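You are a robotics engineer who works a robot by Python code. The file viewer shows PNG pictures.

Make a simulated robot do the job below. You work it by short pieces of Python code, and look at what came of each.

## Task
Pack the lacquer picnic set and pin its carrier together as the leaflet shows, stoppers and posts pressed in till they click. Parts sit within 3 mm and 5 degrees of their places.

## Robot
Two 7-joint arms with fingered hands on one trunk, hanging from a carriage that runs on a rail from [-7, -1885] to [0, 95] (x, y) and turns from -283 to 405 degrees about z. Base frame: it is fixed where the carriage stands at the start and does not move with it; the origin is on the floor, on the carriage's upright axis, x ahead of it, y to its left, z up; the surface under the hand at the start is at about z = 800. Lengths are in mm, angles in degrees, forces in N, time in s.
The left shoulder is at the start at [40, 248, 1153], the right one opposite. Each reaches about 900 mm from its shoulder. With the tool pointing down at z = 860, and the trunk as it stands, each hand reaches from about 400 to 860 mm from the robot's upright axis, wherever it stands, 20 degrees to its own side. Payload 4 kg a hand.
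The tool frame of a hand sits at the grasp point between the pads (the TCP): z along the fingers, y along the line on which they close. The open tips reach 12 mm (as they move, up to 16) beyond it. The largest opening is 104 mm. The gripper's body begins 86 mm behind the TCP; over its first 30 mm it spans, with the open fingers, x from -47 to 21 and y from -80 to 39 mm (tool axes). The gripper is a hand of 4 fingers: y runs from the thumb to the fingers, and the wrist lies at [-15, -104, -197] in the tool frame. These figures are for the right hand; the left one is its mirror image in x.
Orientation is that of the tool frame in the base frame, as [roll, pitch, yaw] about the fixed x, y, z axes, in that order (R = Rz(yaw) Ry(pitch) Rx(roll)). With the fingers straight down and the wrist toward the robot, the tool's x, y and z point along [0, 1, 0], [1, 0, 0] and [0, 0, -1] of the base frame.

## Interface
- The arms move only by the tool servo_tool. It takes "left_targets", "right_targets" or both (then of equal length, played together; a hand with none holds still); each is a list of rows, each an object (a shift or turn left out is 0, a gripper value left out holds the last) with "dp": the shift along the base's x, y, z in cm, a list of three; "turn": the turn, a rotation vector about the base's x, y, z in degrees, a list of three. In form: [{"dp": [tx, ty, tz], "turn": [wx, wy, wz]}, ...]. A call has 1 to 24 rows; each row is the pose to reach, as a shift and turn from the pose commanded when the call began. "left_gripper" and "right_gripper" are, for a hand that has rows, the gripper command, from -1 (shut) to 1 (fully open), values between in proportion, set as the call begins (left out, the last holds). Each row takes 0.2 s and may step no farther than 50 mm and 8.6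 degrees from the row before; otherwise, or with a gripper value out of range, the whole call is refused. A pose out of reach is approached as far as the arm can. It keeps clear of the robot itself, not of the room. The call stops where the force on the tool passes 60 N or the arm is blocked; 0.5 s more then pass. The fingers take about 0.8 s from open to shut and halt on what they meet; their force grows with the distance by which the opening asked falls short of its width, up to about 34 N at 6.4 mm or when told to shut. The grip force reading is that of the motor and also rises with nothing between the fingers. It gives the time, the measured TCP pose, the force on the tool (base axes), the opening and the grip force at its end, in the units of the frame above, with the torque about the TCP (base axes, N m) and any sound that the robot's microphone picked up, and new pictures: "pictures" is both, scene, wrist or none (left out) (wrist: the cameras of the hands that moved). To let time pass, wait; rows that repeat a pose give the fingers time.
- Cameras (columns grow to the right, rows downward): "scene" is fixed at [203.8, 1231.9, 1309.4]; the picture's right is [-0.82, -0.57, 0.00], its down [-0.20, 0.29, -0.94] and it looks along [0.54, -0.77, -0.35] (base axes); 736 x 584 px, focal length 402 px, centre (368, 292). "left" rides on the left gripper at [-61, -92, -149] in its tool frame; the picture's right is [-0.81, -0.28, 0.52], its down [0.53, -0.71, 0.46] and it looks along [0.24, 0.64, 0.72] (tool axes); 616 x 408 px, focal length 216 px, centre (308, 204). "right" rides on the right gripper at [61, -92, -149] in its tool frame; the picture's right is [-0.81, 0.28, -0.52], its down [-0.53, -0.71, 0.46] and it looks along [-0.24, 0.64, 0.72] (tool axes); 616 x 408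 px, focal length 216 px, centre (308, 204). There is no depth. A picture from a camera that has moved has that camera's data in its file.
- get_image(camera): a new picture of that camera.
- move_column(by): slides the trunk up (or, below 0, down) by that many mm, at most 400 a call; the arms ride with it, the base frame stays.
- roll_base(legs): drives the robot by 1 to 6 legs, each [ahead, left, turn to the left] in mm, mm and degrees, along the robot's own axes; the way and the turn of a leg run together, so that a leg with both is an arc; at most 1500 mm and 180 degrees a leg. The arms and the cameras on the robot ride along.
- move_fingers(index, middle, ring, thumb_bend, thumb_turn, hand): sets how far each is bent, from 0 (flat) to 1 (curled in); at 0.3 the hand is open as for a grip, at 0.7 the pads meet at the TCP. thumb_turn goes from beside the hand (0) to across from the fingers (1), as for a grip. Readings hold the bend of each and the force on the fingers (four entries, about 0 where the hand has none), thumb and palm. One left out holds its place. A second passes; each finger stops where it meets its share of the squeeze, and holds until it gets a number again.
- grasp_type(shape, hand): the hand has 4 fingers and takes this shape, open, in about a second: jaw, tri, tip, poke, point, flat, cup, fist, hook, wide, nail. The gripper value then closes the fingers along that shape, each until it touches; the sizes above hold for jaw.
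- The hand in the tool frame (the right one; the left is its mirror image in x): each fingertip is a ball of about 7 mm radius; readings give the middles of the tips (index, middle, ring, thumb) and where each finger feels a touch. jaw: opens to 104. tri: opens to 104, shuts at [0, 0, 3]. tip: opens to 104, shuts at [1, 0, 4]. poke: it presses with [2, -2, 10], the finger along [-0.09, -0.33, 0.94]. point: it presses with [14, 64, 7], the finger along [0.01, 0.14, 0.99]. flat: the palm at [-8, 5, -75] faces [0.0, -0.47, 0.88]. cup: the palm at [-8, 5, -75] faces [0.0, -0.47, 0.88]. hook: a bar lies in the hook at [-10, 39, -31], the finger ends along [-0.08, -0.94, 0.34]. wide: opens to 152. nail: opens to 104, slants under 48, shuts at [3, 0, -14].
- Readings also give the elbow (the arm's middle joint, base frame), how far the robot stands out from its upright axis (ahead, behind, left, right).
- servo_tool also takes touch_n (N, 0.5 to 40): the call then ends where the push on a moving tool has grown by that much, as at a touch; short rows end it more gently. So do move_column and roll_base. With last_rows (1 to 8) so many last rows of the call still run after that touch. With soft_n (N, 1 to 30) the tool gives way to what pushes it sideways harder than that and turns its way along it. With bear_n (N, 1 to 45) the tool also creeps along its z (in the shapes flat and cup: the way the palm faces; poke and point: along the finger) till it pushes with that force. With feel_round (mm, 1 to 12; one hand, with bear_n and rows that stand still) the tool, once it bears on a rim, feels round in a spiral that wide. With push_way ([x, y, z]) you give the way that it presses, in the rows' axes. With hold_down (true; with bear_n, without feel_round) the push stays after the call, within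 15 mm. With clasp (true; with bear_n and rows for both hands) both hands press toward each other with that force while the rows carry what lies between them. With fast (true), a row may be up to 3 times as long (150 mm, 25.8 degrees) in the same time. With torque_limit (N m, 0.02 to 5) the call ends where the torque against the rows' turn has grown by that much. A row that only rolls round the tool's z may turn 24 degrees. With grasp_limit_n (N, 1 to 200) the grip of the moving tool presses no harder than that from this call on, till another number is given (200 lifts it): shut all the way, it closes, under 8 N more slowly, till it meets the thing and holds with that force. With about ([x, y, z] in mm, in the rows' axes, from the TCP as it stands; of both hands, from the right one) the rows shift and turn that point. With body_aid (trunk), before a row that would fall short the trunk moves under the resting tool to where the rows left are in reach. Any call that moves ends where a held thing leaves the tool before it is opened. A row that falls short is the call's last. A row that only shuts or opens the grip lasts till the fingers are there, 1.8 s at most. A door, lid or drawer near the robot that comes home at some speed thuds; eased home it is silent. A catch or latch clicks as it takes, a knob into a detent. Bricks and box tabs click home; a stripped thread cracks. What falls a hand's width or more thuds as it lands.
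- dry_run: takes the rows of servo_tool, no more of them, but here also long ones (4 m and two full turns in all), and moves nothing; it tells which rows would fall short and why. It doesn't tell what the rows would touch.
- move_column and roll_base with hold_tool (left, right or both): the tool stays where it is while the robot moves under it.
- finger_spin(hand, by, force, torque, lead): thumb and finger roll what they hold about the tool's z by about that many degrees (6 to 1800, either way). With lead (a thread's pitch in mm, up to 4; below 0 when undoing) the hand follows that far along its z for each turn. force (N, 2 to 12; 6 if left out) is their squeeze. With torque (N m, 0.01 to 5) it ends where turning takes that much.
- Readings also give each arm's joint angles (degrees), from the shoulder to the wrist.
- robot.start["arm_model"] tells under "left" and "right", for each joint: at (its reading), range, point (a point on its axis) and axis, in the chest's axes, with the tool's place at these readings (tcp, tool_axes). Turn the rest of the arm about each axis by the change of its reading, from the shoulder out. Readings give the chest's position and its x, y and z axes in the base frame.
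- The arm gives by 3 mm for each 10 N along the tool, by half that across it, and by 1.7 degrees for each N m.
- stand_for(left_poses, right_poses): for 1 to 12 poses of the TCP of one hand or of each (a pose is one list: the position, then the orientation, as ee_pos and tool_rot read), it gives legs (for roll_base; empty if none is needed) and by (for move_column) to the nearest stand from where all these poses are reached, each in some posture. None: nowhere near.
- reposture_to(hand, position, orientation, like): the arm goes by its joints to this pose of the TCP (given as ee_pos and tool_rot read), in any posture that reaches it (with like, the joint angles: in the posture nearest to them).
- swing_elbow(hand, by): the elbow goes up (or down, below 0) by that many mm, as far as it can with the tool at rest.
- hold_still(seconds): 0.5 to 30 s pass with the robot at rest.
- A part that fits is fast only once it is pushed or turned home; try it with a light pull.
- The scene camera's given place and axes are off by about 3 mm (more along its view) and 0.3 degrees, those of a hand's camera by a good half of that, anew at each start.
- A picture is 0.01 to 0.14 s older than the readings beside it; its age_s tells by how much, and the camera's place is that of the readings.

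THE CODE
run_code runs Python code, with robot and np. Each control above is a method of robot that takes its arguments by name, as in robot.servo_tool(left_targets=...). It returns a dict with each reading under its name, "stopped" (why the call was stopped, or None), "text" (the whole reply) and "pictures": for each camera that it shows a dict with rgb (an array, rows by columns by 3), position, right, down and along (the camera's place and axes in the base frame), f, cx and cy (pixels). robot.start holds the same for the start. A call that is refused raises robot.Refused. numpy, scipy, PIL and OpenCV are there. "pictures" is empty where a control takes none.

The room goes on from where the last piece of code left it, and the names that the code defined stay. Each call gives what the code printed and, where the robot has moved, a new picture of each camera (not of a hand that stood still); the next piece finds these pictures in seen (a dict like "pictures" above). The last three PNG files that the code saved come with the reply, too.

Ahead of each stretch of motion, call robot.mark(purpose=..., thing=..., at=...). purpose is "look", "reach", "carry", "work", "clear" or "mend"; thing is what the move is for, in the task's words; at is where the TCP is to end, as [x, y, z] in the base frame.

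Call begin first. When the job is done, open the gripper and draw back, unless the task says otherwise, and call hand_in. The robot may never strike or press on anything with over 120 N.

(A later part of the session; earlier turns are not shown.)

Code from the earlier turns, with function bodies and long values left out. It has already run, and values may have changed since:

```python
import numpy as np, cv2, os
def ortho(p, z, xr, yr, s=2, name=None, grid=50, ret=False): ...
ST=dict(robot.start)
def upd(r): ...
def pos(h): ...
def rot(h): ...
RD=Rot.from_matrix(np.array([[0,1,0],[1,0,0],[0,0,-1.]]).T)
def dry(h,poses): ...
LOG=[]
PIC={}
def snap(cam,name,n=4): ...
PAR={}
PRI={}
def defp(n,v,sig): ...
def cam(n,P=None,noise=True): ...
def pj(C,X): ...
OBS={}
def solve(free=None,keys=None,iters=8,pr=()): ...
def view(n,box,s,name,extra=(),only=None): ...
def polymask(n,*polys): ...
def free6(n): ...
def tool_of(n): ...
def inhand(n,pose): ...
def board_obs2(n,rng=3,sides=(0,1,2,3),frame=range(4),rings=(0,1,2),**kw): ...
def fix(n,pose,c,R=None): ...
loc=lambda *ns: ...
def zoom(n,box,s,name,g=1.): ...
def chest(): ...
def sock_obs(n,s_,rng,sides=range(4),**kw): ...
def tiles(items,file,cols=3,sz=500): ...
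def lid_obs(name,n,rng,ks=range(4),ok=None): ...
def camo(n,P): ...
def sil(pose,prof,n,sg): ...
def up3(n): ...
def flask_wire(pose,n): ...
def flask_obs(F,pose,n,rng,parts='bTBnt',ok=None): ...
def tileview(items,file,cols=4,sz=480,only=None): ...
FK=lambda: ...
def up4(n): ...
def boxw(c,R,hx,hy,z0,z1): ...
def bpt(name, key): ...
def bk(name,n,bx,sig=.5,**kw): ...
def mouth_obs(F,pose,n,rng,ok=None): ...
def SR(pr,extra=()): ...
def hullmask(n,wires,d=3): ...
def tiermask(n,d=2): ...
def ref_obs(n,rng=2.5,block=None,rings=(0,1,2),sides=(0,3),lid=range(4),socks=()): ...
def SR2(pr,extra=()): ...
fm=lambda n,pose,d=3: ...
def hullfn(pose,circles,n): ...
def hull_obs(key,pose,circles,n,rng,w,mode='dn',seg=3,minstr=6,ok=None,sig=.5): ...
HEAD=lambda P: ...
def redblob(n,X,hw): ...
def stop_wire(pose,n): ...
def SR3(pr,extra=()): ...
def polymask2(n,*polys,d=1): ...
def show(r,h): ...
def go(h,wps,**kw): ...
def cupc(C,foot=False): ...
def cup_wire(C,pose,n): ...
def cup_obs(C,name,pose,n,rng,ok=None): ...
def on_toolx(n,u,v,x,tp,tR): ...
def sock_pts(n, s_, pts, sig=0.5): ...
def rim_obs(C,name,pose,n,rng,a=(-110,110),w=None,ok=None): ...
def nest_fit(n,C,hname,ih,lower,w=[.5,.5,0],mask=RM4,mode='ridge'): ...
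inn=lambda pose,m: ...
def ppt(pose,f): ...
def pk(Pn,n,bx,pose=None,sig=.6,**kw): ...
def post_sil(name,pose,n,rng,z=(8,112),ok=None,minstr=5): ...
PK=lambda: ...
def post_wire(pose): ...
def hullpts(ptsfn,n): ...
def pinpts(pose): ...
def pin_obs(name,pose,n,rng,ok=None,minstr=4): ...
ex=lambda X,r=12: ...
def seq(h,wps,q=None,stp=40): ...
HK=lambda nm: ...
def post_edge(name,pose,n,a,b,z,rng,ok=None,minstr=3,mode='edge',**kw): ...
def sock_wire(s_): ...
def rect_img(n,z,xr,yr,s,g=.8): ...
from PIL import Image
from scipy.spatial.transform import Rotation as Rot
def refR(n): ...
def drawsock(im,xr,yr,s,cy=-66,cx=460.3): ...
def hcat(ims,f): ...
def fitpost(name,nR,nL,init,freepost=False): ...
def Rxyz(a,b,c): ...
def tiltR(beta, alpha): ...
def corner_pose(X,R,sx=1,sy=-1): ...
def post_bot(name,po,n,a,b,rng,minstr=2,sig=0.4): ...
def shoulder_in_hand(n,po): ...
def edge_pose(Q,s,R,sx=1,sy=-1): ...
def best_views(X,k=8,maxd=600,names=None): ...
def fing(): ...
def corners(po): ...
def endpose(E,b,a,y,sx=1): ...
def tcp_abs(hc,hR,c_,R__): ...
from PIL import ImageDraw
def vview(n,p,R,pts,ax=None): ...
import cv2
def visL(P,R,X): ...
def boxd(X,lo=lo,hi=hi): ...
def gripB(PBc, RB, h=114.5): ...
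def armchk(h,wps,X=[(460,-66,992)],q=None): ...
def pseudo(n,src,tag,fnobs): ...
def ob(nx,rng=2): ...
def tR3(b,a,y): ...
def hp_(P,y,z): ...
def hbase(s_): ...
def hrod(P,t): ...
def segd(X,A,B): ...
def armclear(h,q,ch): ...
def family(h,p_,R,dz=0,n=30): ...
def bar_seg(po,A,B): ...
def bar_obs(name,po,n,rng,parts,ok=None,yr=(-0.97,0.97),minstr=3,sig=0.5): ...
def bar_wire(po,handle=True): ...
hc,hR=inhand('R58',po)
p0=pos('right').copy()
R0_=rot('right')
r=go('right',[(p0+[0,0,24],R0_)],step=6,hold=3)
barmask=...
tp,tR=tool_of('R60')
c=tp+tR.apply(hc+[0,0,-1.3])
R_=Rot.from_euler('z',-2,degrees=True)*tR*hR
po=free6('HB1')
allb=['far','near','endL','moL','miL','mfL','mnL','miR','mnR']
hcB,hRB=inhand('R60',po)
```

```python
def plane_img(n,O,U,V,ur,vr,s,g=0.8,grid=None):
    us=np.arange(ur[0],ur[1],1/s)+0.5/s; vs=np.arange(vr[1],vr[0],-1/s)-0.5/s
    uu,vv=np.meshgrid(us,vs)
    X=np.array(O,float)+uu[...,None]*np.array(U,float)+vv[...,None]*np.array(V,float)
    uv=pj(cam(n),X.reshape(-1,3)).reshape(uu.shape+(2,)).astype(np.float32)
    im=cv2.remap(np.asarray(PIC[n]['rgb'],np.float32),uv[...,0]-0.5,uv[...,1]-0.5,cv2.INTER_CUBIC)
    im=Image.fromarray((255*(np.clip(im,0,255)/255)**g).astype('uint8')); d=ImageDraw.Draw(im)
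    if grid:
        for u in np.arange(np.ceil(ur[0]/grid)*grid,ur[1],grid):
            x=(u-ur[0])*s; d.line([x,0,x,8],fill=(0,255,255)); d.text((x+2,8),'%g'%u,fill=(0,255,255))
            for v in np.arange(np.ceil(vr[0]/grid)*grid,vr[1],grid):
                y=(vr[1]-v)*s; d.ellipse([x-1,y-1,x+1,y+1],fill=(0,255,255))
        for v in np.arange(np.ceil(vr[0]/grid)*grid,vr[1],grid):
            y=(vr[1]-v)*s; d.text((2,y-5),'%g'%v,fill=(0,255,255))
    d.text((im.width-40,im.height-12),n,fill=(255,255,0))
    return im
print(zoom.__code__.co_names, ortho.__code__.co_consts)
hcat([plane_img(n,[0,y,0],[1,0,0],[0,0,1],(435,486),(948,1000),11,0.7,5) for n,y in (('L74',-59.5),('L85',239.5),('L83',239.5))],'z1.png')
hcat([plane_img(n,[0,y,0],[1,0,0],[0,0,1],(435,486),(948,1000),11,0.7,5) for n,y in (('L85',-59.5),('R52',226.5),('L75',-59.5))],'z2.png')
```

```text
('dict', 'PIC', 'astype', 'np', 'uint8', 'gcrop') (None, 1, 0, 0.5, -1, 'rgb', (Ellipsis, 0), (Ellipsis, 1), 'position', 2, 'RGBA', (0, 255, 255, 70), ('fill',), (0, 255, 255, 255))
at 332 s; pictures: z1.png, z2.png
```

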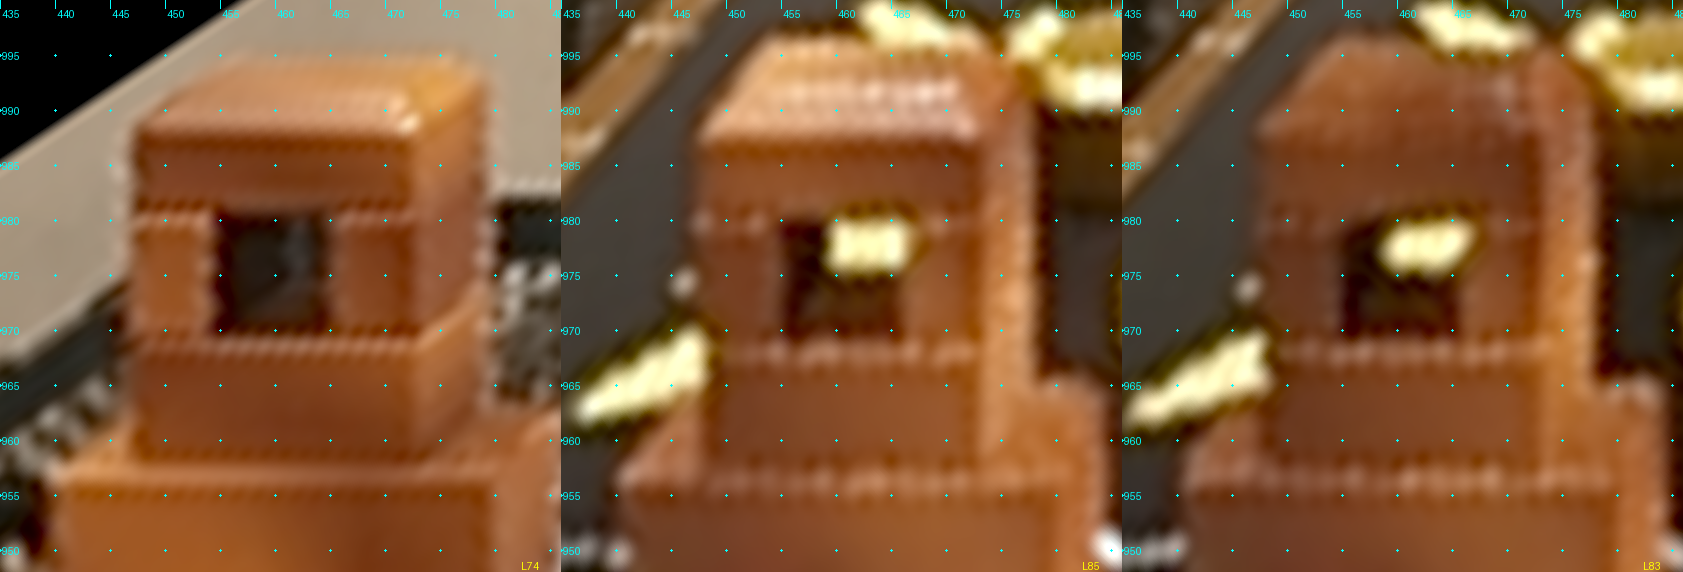

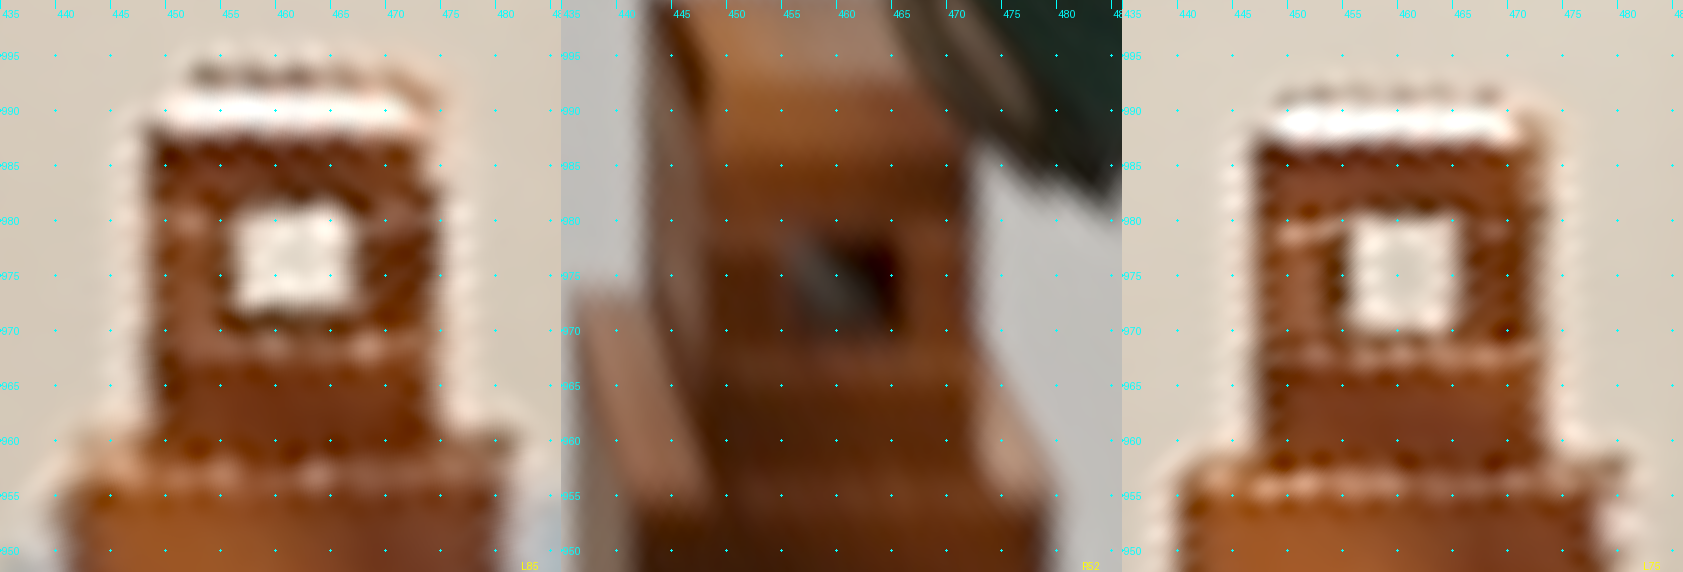

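```python
PAR['post'][:]=[19.8,6.5,123.4,12.9,6.5,157.0,141.0]; PAR['phole'][:]=[5.5,5.8,3]
Rb=Rxyz(-1.0,0,0)
cHov=np.array([460.3,83.5,990.3+11.5+2.6+7])
pH,RH=tcp_abs(hcB,hRB,cHov,Rb)
p0=pos('right').copy(); R0_=rot('right')
wps=[(p0+[-8,2,70],R0_),(np.array([640,62,1010.]),RH),(np.array([540,82,pH[2]+14]),RH),(pH+[12,0,9],RH),(pH,RH)]
print(pH,(RH*RD.inv()).as_euler('xyz',degrees=True)); print(dry('right',wps))
robot.mark(purpose="carry",thing="top bar",at=list(np.round(pH,1)))
r=go('right',wps[:4],step=24,blend=35); fing()
q=np.array(ST['right_joint angles']); ch=np.array(ST['chest position'])
print(ST['right_elbow'],q,ch,armclear('right',q,ch))
snap('right','R61'); snap('left','L86'); snap('scene','S59')
zoom('R61',(0,80,500,408),3,'z1.png',0.9)
zoom('L86',(150,0,400,200),5,'z2.png',0.9)
```

```text
[ 460.1   88.7 1006.3] [ 3.6 -1.6  1.7]
every row is in reach
right fingertips at the last pose, as now bent (base frame): [[486.0, 96.0, 1002.0], [487.0, 79.0, 1001.0], [486.0, 62.0, 1003.0], [433.0, 88.0, 1002.0]]
right pos [ 471.8   88.1 1014. ] rot [ 4.  -1.1  1.6] F [0.3, 0.1, -1.8] T [0.02, 0.02, -0.01] w 35.5 ff [10.6, 5.7, 3.1, 0.0, 19.5, 0.1] stop None t 335.6
   > right_touch: [[6.5, 19.2, 4.2], [-11.1, 20.1, 3.7], [-26.5, 19.3, -0.6], [0.0, -22.9, 2.5]]
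   stopped None
   right_ee_pos [471.8, 88.1, 1014.0]
   right_mean force [-0.04, 0.08, -1.56]
   right_bend [0.57, 0.57, 0.57, 0.55, 1.0]
   right_finger forces [10.6, 5.7, 3.1, 0.0, 19.5, 0.1]
   right_fingertips [[6.0, 24.4, 4.5], [-11.2, 25.2, 4.5], [-27.2, 23.9, -0.4], [-0.2, -29.0, 2.3]]
   right_touch [[6.5, 19.2, 4.2], [-11.1, 20.1, 3.7], [-26.5, 19.3, -0.6], [0.0, -22.9, 2.5]]
   right_gripper_width 35.5
   right_grip_force 20.6
[361.0, -294.5, 1199.9] [ 87.3  13.7 -88.3 108.4  49.5 -90.2  93.7] [   0.2    0.4 1212.5] [182. 245.]
at 336 s; pictures: scene, right, z1.png, z2.png
```

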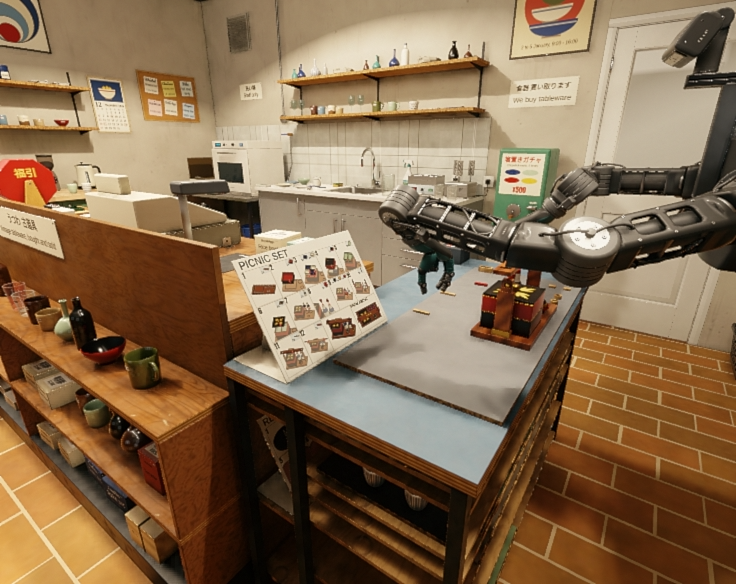

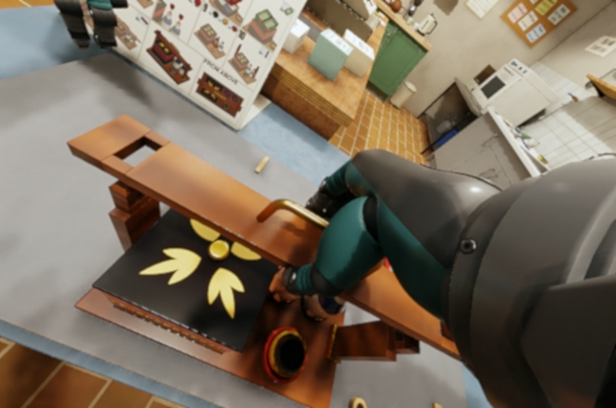

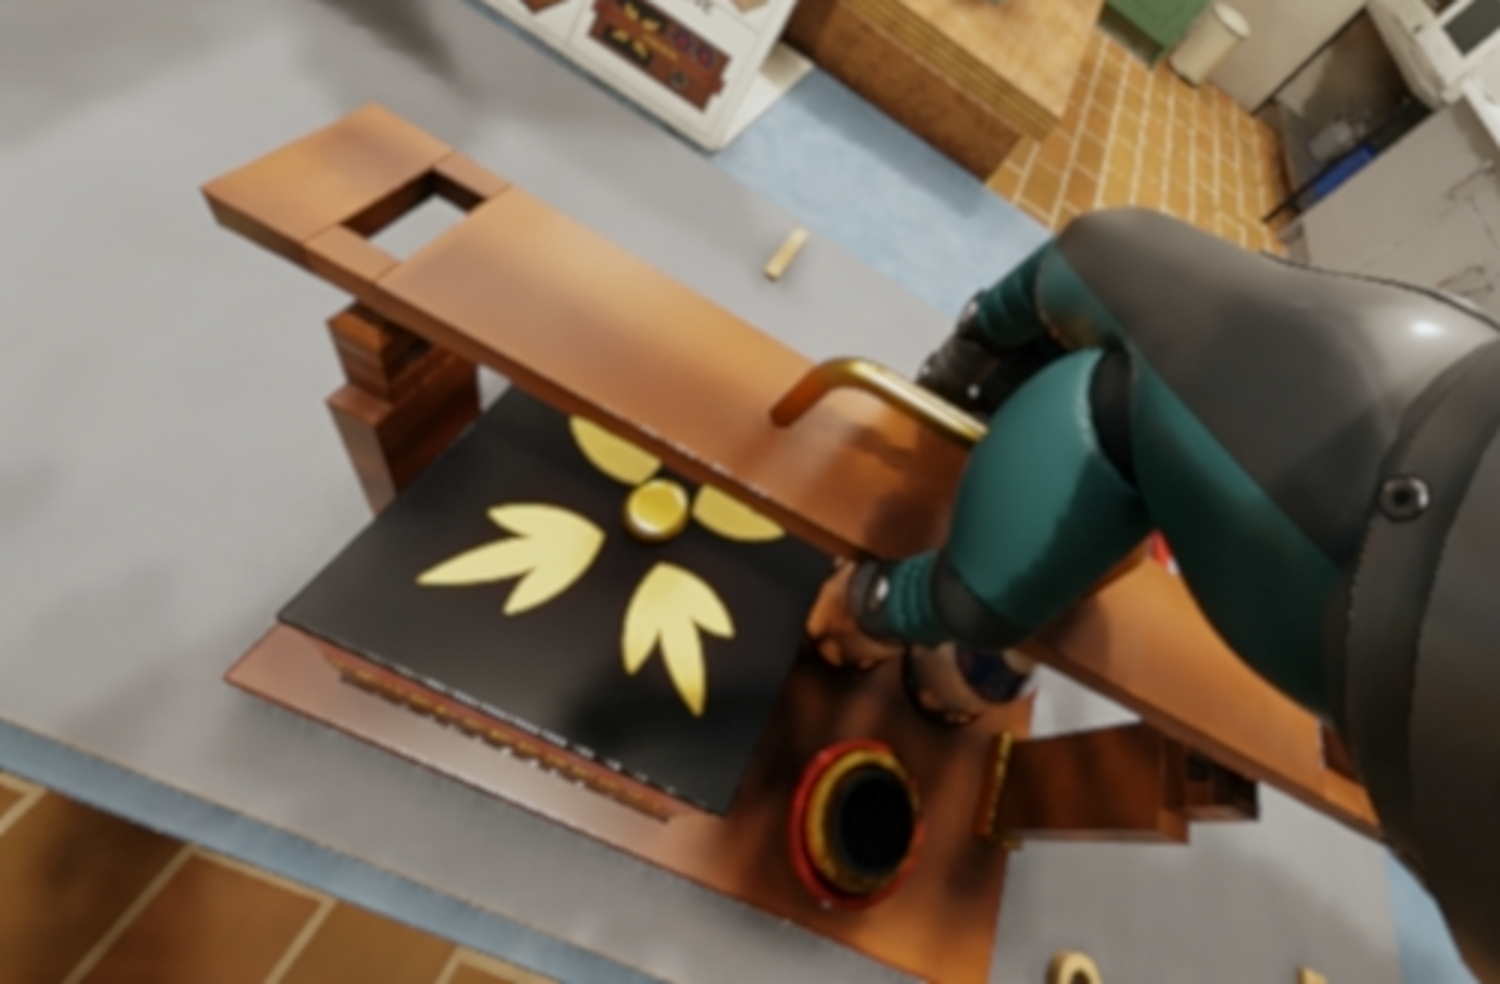

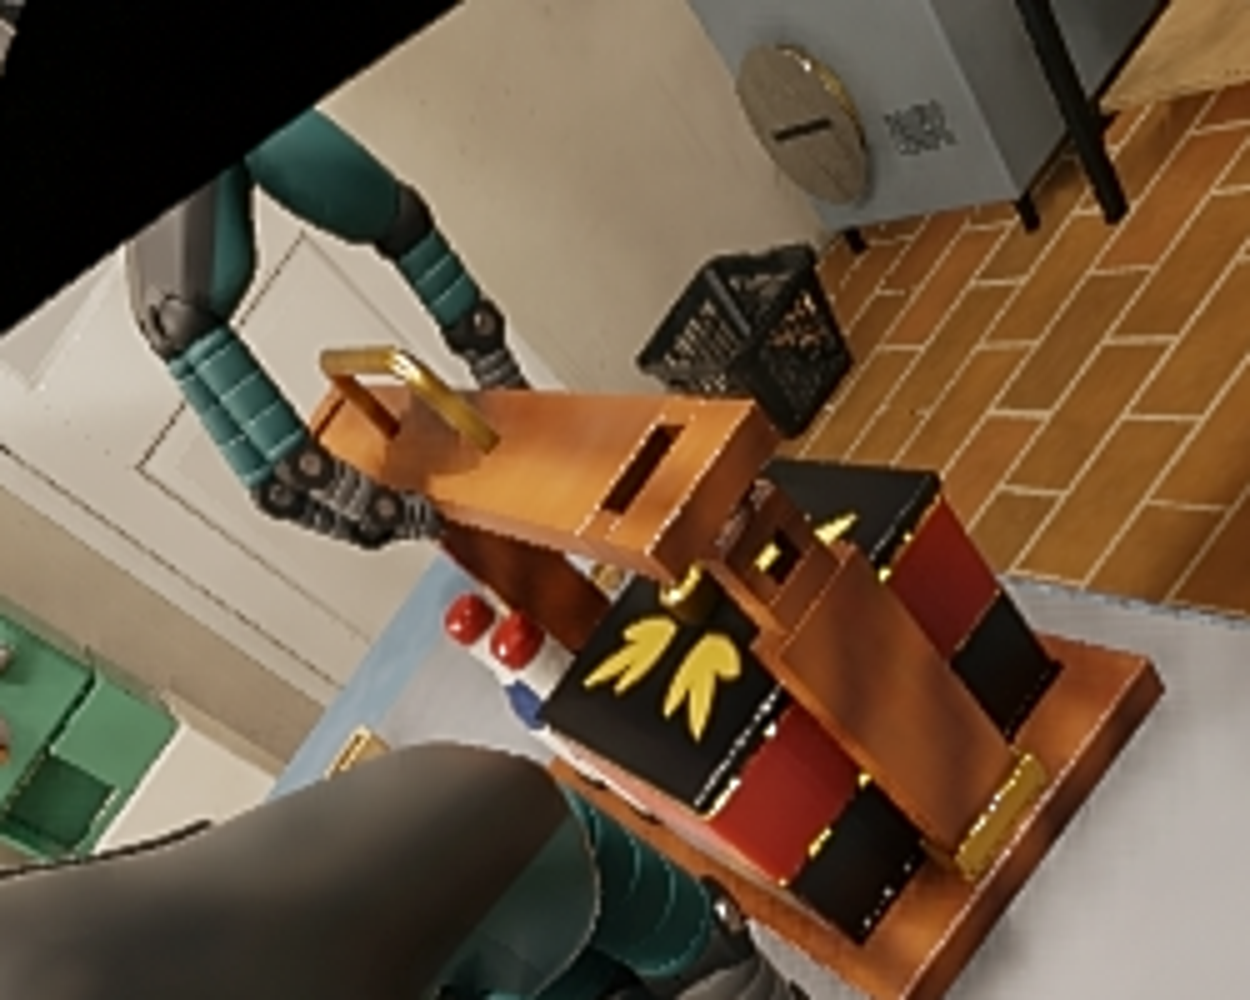

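```python
PAR['PAs']=np.array([460.2,-66.2,833.3,0,0,0]); PAR['PBs']=np.array([460.3,233.2,833.3,0,0,0])
PRI['PAs']=(PAR['PAs'].copy(),np.array([.5,.5,.4,.25,.25,.5])); PRI['PBs']=(PAR['PBs'].copy(),np.array([.5,.5,.4,.25,.25,.5]))
pA,pB=free6('PAs'),free6('PBs')
tp,tR=tool_of('R61'); c=tp+tR.apply(hcB); R_=tR*hRB
defp('HB2',np.r_[c,R_.as_rotvec(degrees=True)],[3,3,3,3,3,3]); po=free6('HB2')
polymask('R61',*barmask)
for rng in (4,2):
    lid_obs('LIDs','R61',rng,ks=(1,2))
    post_edge('PAs',pA,'R61',-1,1,(25,120),rng); post_edge('PBs',pB,'R61',-1,1,(75,120),rng); post_edge('PBs',pB,'R61',-1,-1,(85,120),rng); post_edge('PAs',pA,'R61',1,1,(25,95),rng,minstr=2)
    board_obs2('R61',rng,sides=(2,),frame=(),rings=())
    solve(free=loc('n_R61'),keys=[k for k in OBS if k[1]=='R61'])
    lid_obs('LIDs','L86',rng,ks=(0,3)); board_obs2('L86',rng,sides=(0,1),frame=(),rings=()); sock_obs('L86',1,rng,sides=(1,))
    post_edge('PBs',pB,'L86',1,-1,(20,95),rng); post_edge('PBs',pB,'L86',-1,1,(20,115),rng)
    solve(free=loc('n_L86'),keys=[k for k in OBS if k[1]=='L86'])
print(PAR['n_R61'],PAR['n_L86'])
polymask('L86',[(175,60),(205,50),(216,78),(238,98),(240,112),(200,112)],[(210,66),(235,66),(252,88),(246,92),(228,90),(212,78)],[(225,40),(245,40),(258,76),(243,79)])
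for rng in (3,2,1.5):
    bar_obs('HB2',po,'R61',rng,['far','near','endL','moL','miL','mfL','mnL'])
    bar_obs('HB2',po,'L86',rng,['near','endL','endbL','moL','miL','farb','endR'])
    solve(free=loc('HB2'),keys=HK('HB2')); print(PAR['HB2'].round(2))
def mort(po):
    c,Rm=po(PAR)
    for s in (1,-1): print('mortise bottom',s,(c+Rm@np.array([0,s*150,-11.5])).round(1))
mort(po)
W_=bar_wire(po)+post_wire(pA)+post_wire(pB)
view('R61',(40,100,480,408),3.5,'z1.png',W_)
view('L86',(190,40,390,200),7,'z2.png',W_)
```

```text
bad [('PAse-11', 'R61', -3.29, 3.3)]
bad [('LIDsleaf3', 'L86', 0.32, 1.24), ('PBse1-1', 'L86', 0.92, 1.29), ('PBse-11', 'L86', -0.5, 0.84)]
bad []
bad []
[-0.4 -0.5 -0.8 -0.  -0.1  0.1] [-0.1 -0.2 -0.4  0.  -0.   0.1]
bad [('HB2miL', 'R61', 0.3, 0.85), ('HB2mnL', 'R61', -5.72, 5.72), ('HB2endbL', 'L86', 0.39, 1.09), ('HB2farb', 'L86', -0.79, 1.32)]
[ 470.5   81.7 1019.1   -0.8    0.6    0.3]
bad [('HB2endbL', 'L86', 0.53, 0.97)]
[ 470.2   81.6 1019.6   -1.1    0.2    0.2]
bad []
[ 470.2   81.5 1019.6   -1.1    0.2    0.3]
mortise bottom 1 [ 469.5  231.3 1005.3]
mortise bottom -1 [ 470.8  -68.7 1011. ]
at 336 s; pictures: z1.png, z2.png
```

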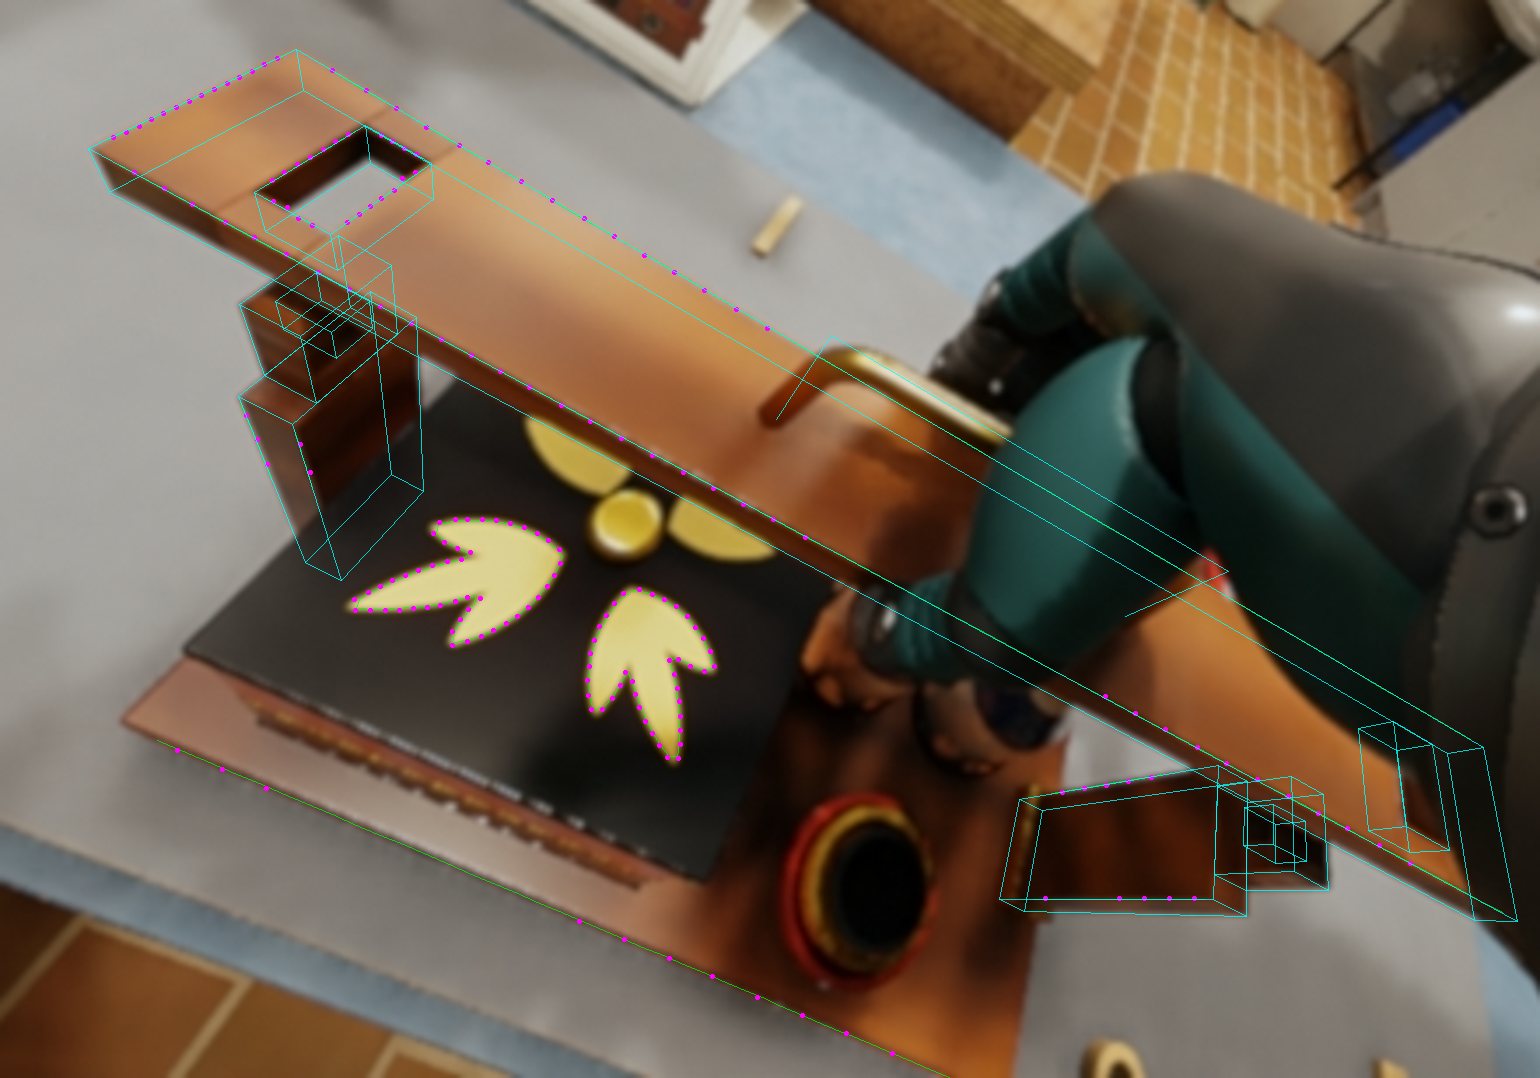

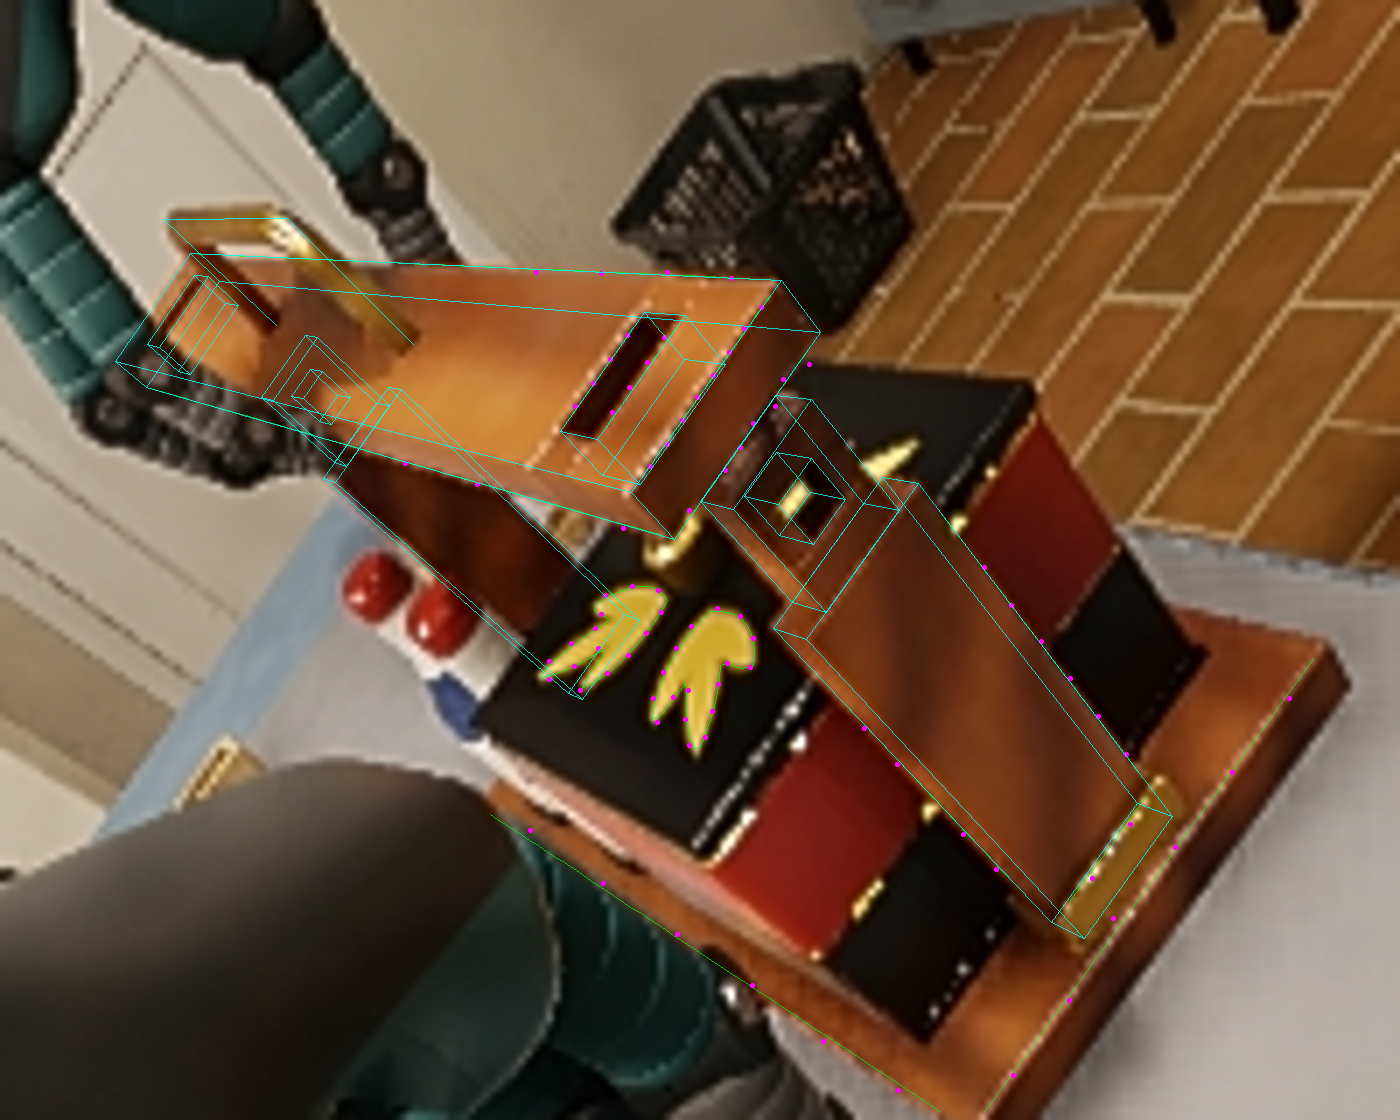

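```python
Rb=Rxyz(-0.9,0,0)
cT=np.array([460.25,83.5,993.5+11.5+2.4])
p1,R1=fix('R61',po,cT,Rb); print(p1,pos('right'))
robot.mark(purpose="carry",thing="top bar",at=list(np.round(p1,1)))
r=go('right',[(p1+[0,0,5],R1),(p1,R1)],step=5,blend=3,hold=1)
def refit_bar(name,nR,nL,poprev,nprev):
    snap('right',nR); snap('left',nL)
    hc_,hR_=inhand(nprev,poprev)
    polymask(nR,*barmask)
    for rng in (4,2):
        lid_obs('LIDs',nR,rng,ks=(1,2))
        post_edge('PAs',pA,nR,-1,1,(25,110),min(rng,2.5)); post_edge('PBs',pB,nR,-1,1,(75,110),rng)
        board_obs2(nR,rng,sides=(2,),frame=(),rings=())
        solve(free=loc('n_'+nR),keys=[k for k in OBS if k[1]==nR])
        lid_obs('LIDs',nL,rng,ks=(0,3)); board_obs2(nL,rng,sides=(0,1),frame=(),rings=()); sock_obs(nL,1,rng,sides=(1,))
        post_edge('PBs',pB,nL,1,-1,(20,95),rng); post_edge('PBs',pB,nL,-1,1,(20,100),rng)
        solve(free=loc('n_'+nL),keys=[k for k in OBS if k[1]==nL])
    tp,tR=tool_of(nR); c=tp+tR.apply(hc_); R_=tR*hR_
    defp(name,np.r_[c,R_.as_rotvec(degrees=True)],[2,2,2,2,2,2]); po=free6(name)
    print('pred',PAR[name].round(2),PAR['n_'+nR],PAR['n_'+nL])
    for rng in (3,2,1.5):
        bar_obs(name,po,nR,rng,['far','near','endL','moL','mfL'])
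        bar_obs(name,po,nL,rng,['near','endL','endbL','moL','farb'],yr=(0.35,0.97))
        solve(free=loc(name),keys=HK(name))
    print('fit',PAR[name].round(2)); mort(po)
    W_=bar_wire(po)+post_wire(pA)+post_wire(pB)
    tileview([(nR,[460,233,995],50,W_),(nR,[460,-66,975],55,W_),(nL,[460,233,990],60,W_),(nR,[460,233,995],50,[]),(nR,[460,-66,975],55,[]),(nL,[460,233,990],60,[])],'z1.png',3,600,only='xx')
    return po
po=refit_bar('HB3','R62','L87',po,'R61')
```

```text
[ 461.9   90.1 1001.8] [ 471.8   88.1 1014. ]
right pos [ 462.5   90.8 1001.5] rot [ 3.5 -1.4  1.6] F [0.2, 0.7, -1.8] T [-0.02, 0.0, -0.01] w 35.5 ff [10.5, 5.7, 3.2, 0.1, 19.5, 0.0] stop None t 337.1
   > right_touch: [[6.0, 20.5, 4.4], [-10.5, 20.3, 4.1], [-27.0, 19.3, 0.1], [0.8, -23.8, 2.9]]
bad []
bad [('LIDsleaf3', 'L87', -0.1, 1.26)]
bad []
bad [('sk1_1', 'L87', -0.77, 0.81)]
pred [ 460.1   85.1 1006.2   -1.6   -0.1    0.3] [-1.2  0.2 -1.7 -0.  -0.1  0.1] [-0.2 -0.3 -0.3  0.  -0.   0.1]
bad [('HB3endbL', 'L87', 0.54, 1.01)]
bad []
bad []
fit [ 460.7   83.6 1007.9   -1.7    0.3    0.3]
mortise bottom 1 [459.9 233.2 992.1]
mortise bottom -1 [ 461.3  -66.7 1000.8]
at 337 s; pictures: scene, right, z1.png
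```

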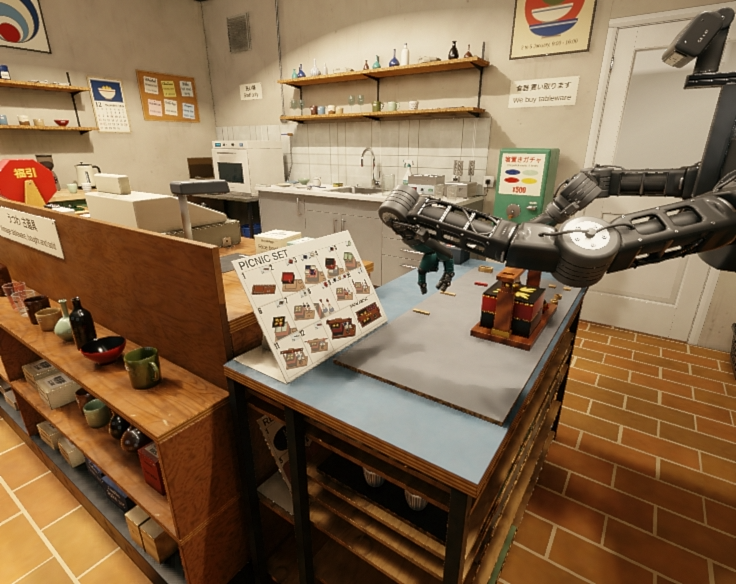

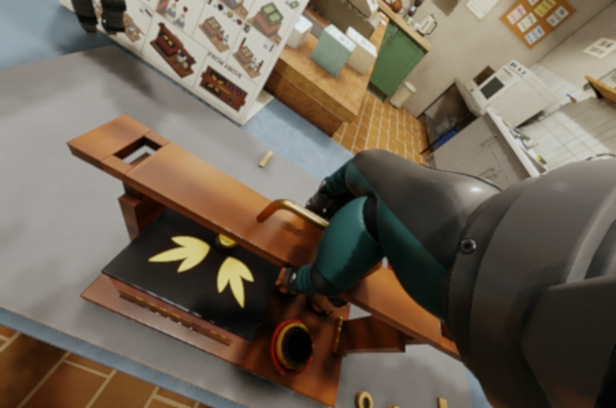

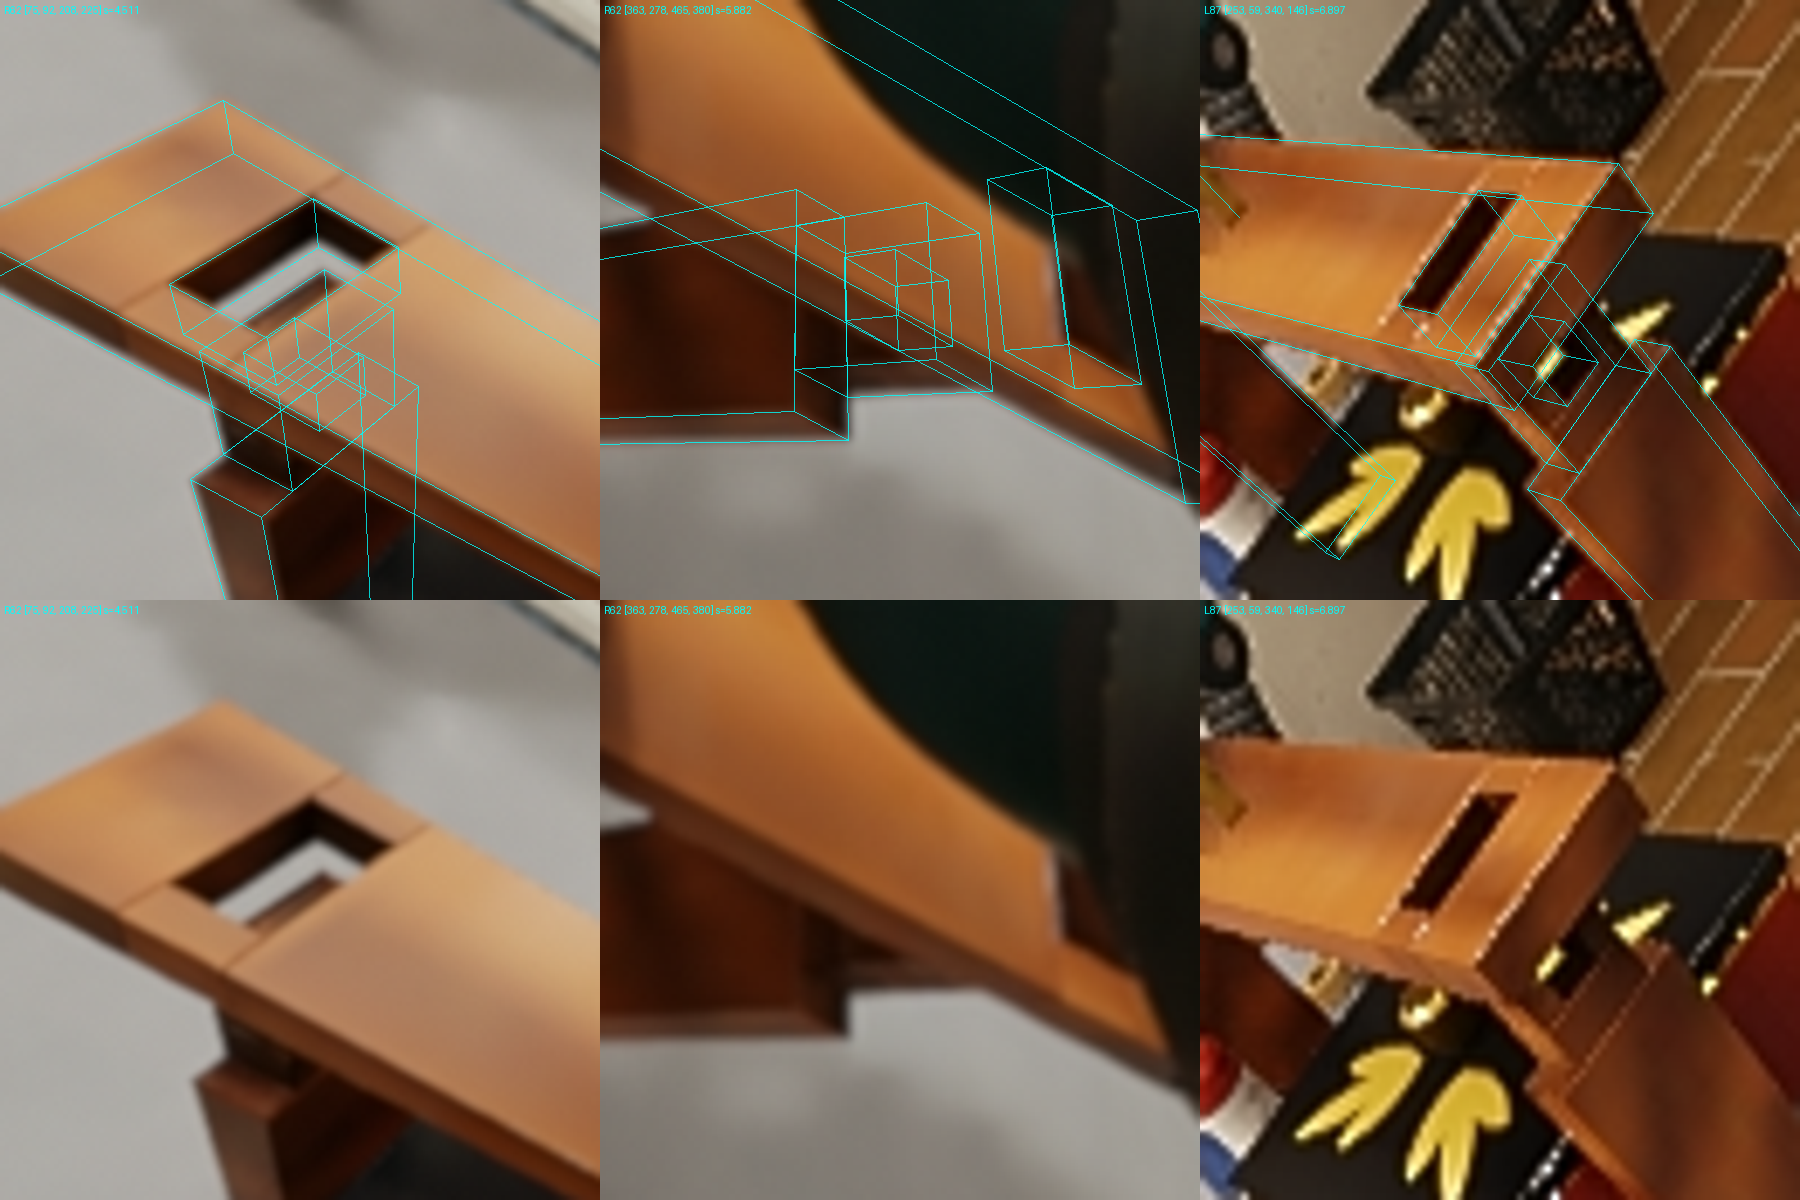

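```python
W=[(np.array([460.3,83.4,1001.0]),Rxyz(-1.4,0.1,0.05)),(np.array([460.25,83.4,994.0]),Rxyz(-0.6,0,0))]
wps=[fix('R62',po,c_,R__) for c_,R__ in W]
for p_,R__ in wps: print(p_,(R__*RD.inv()).as_euler('xyz',degrees=True))
robot.mark(purpose="carry",thing="top bar",at=[462,90.5,962.5])
r=go('right',wps,step=2.5,ease=False,blend=1,touch_n=2.5); print(ST['right_fingertips'])
po=refit_bar('HB4','R63','L88',po,'R62')
```

```text
[462.2  90.6 994.6] [ 3.8 -1.6  1.3]
[462.2  90.8 987.7] [ 4.5 -1.7  1.2]
right pos [462.5  90.3 988.6] rot [ 4.7 -1.8  1. ] F [-1.1, -0.1, -2.2] T [-0.02, -0.01, 0.02] w 35.5 ff [10.5, 5.7, 3.2, 0.1, 19.6, 0.0] stop None t 338.7
   > right_touch: [[5.6, 20.1, 3.4], [-11.6, 19.7, 4.3], [-27.0, 20.1, 0.5], [-0.1, -24.1, 2.8]]
   >>> HEARD pop, pop
[[6.0, 24.4, 4.5], [-11.2, 25.2, 4.5], [-27.2, 23.9, -0.4], [-0.2, -29.0, 2.3]]
bad []
bad [('LIDsleaf3', 'L88', -0.09, 1.26)]
bad [('PBse-11', 'R63', -0.97, 0.97)]
bad []
pred [462.6  81.6 995.7  -0.5  -0.2  -0.3] [ 0.8 -1.1 -0.9 -0.1 -0.2 -0. ] [-0.2 -0.3 -0.3  0.  -0.   0.1]
bad [('HB4near', 'R63', 0.27, 0.93), ('HB4near', 'L88', 0.68, 1.06), ('HB4moL', 'L88', -2.96, 2.96)]
bad [('HB4farb', 'L88', -0.68, 0.94)]
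bad []
fit [460.4  83.3 993.4  -0.5  -0.1  -0.1]
mortise bottom 1 [460.7 233.3 980.7]
mortise bottom -1 [460.1 -66.7 983.1]
at 339 s; pictures: scene, right, z1.png
```

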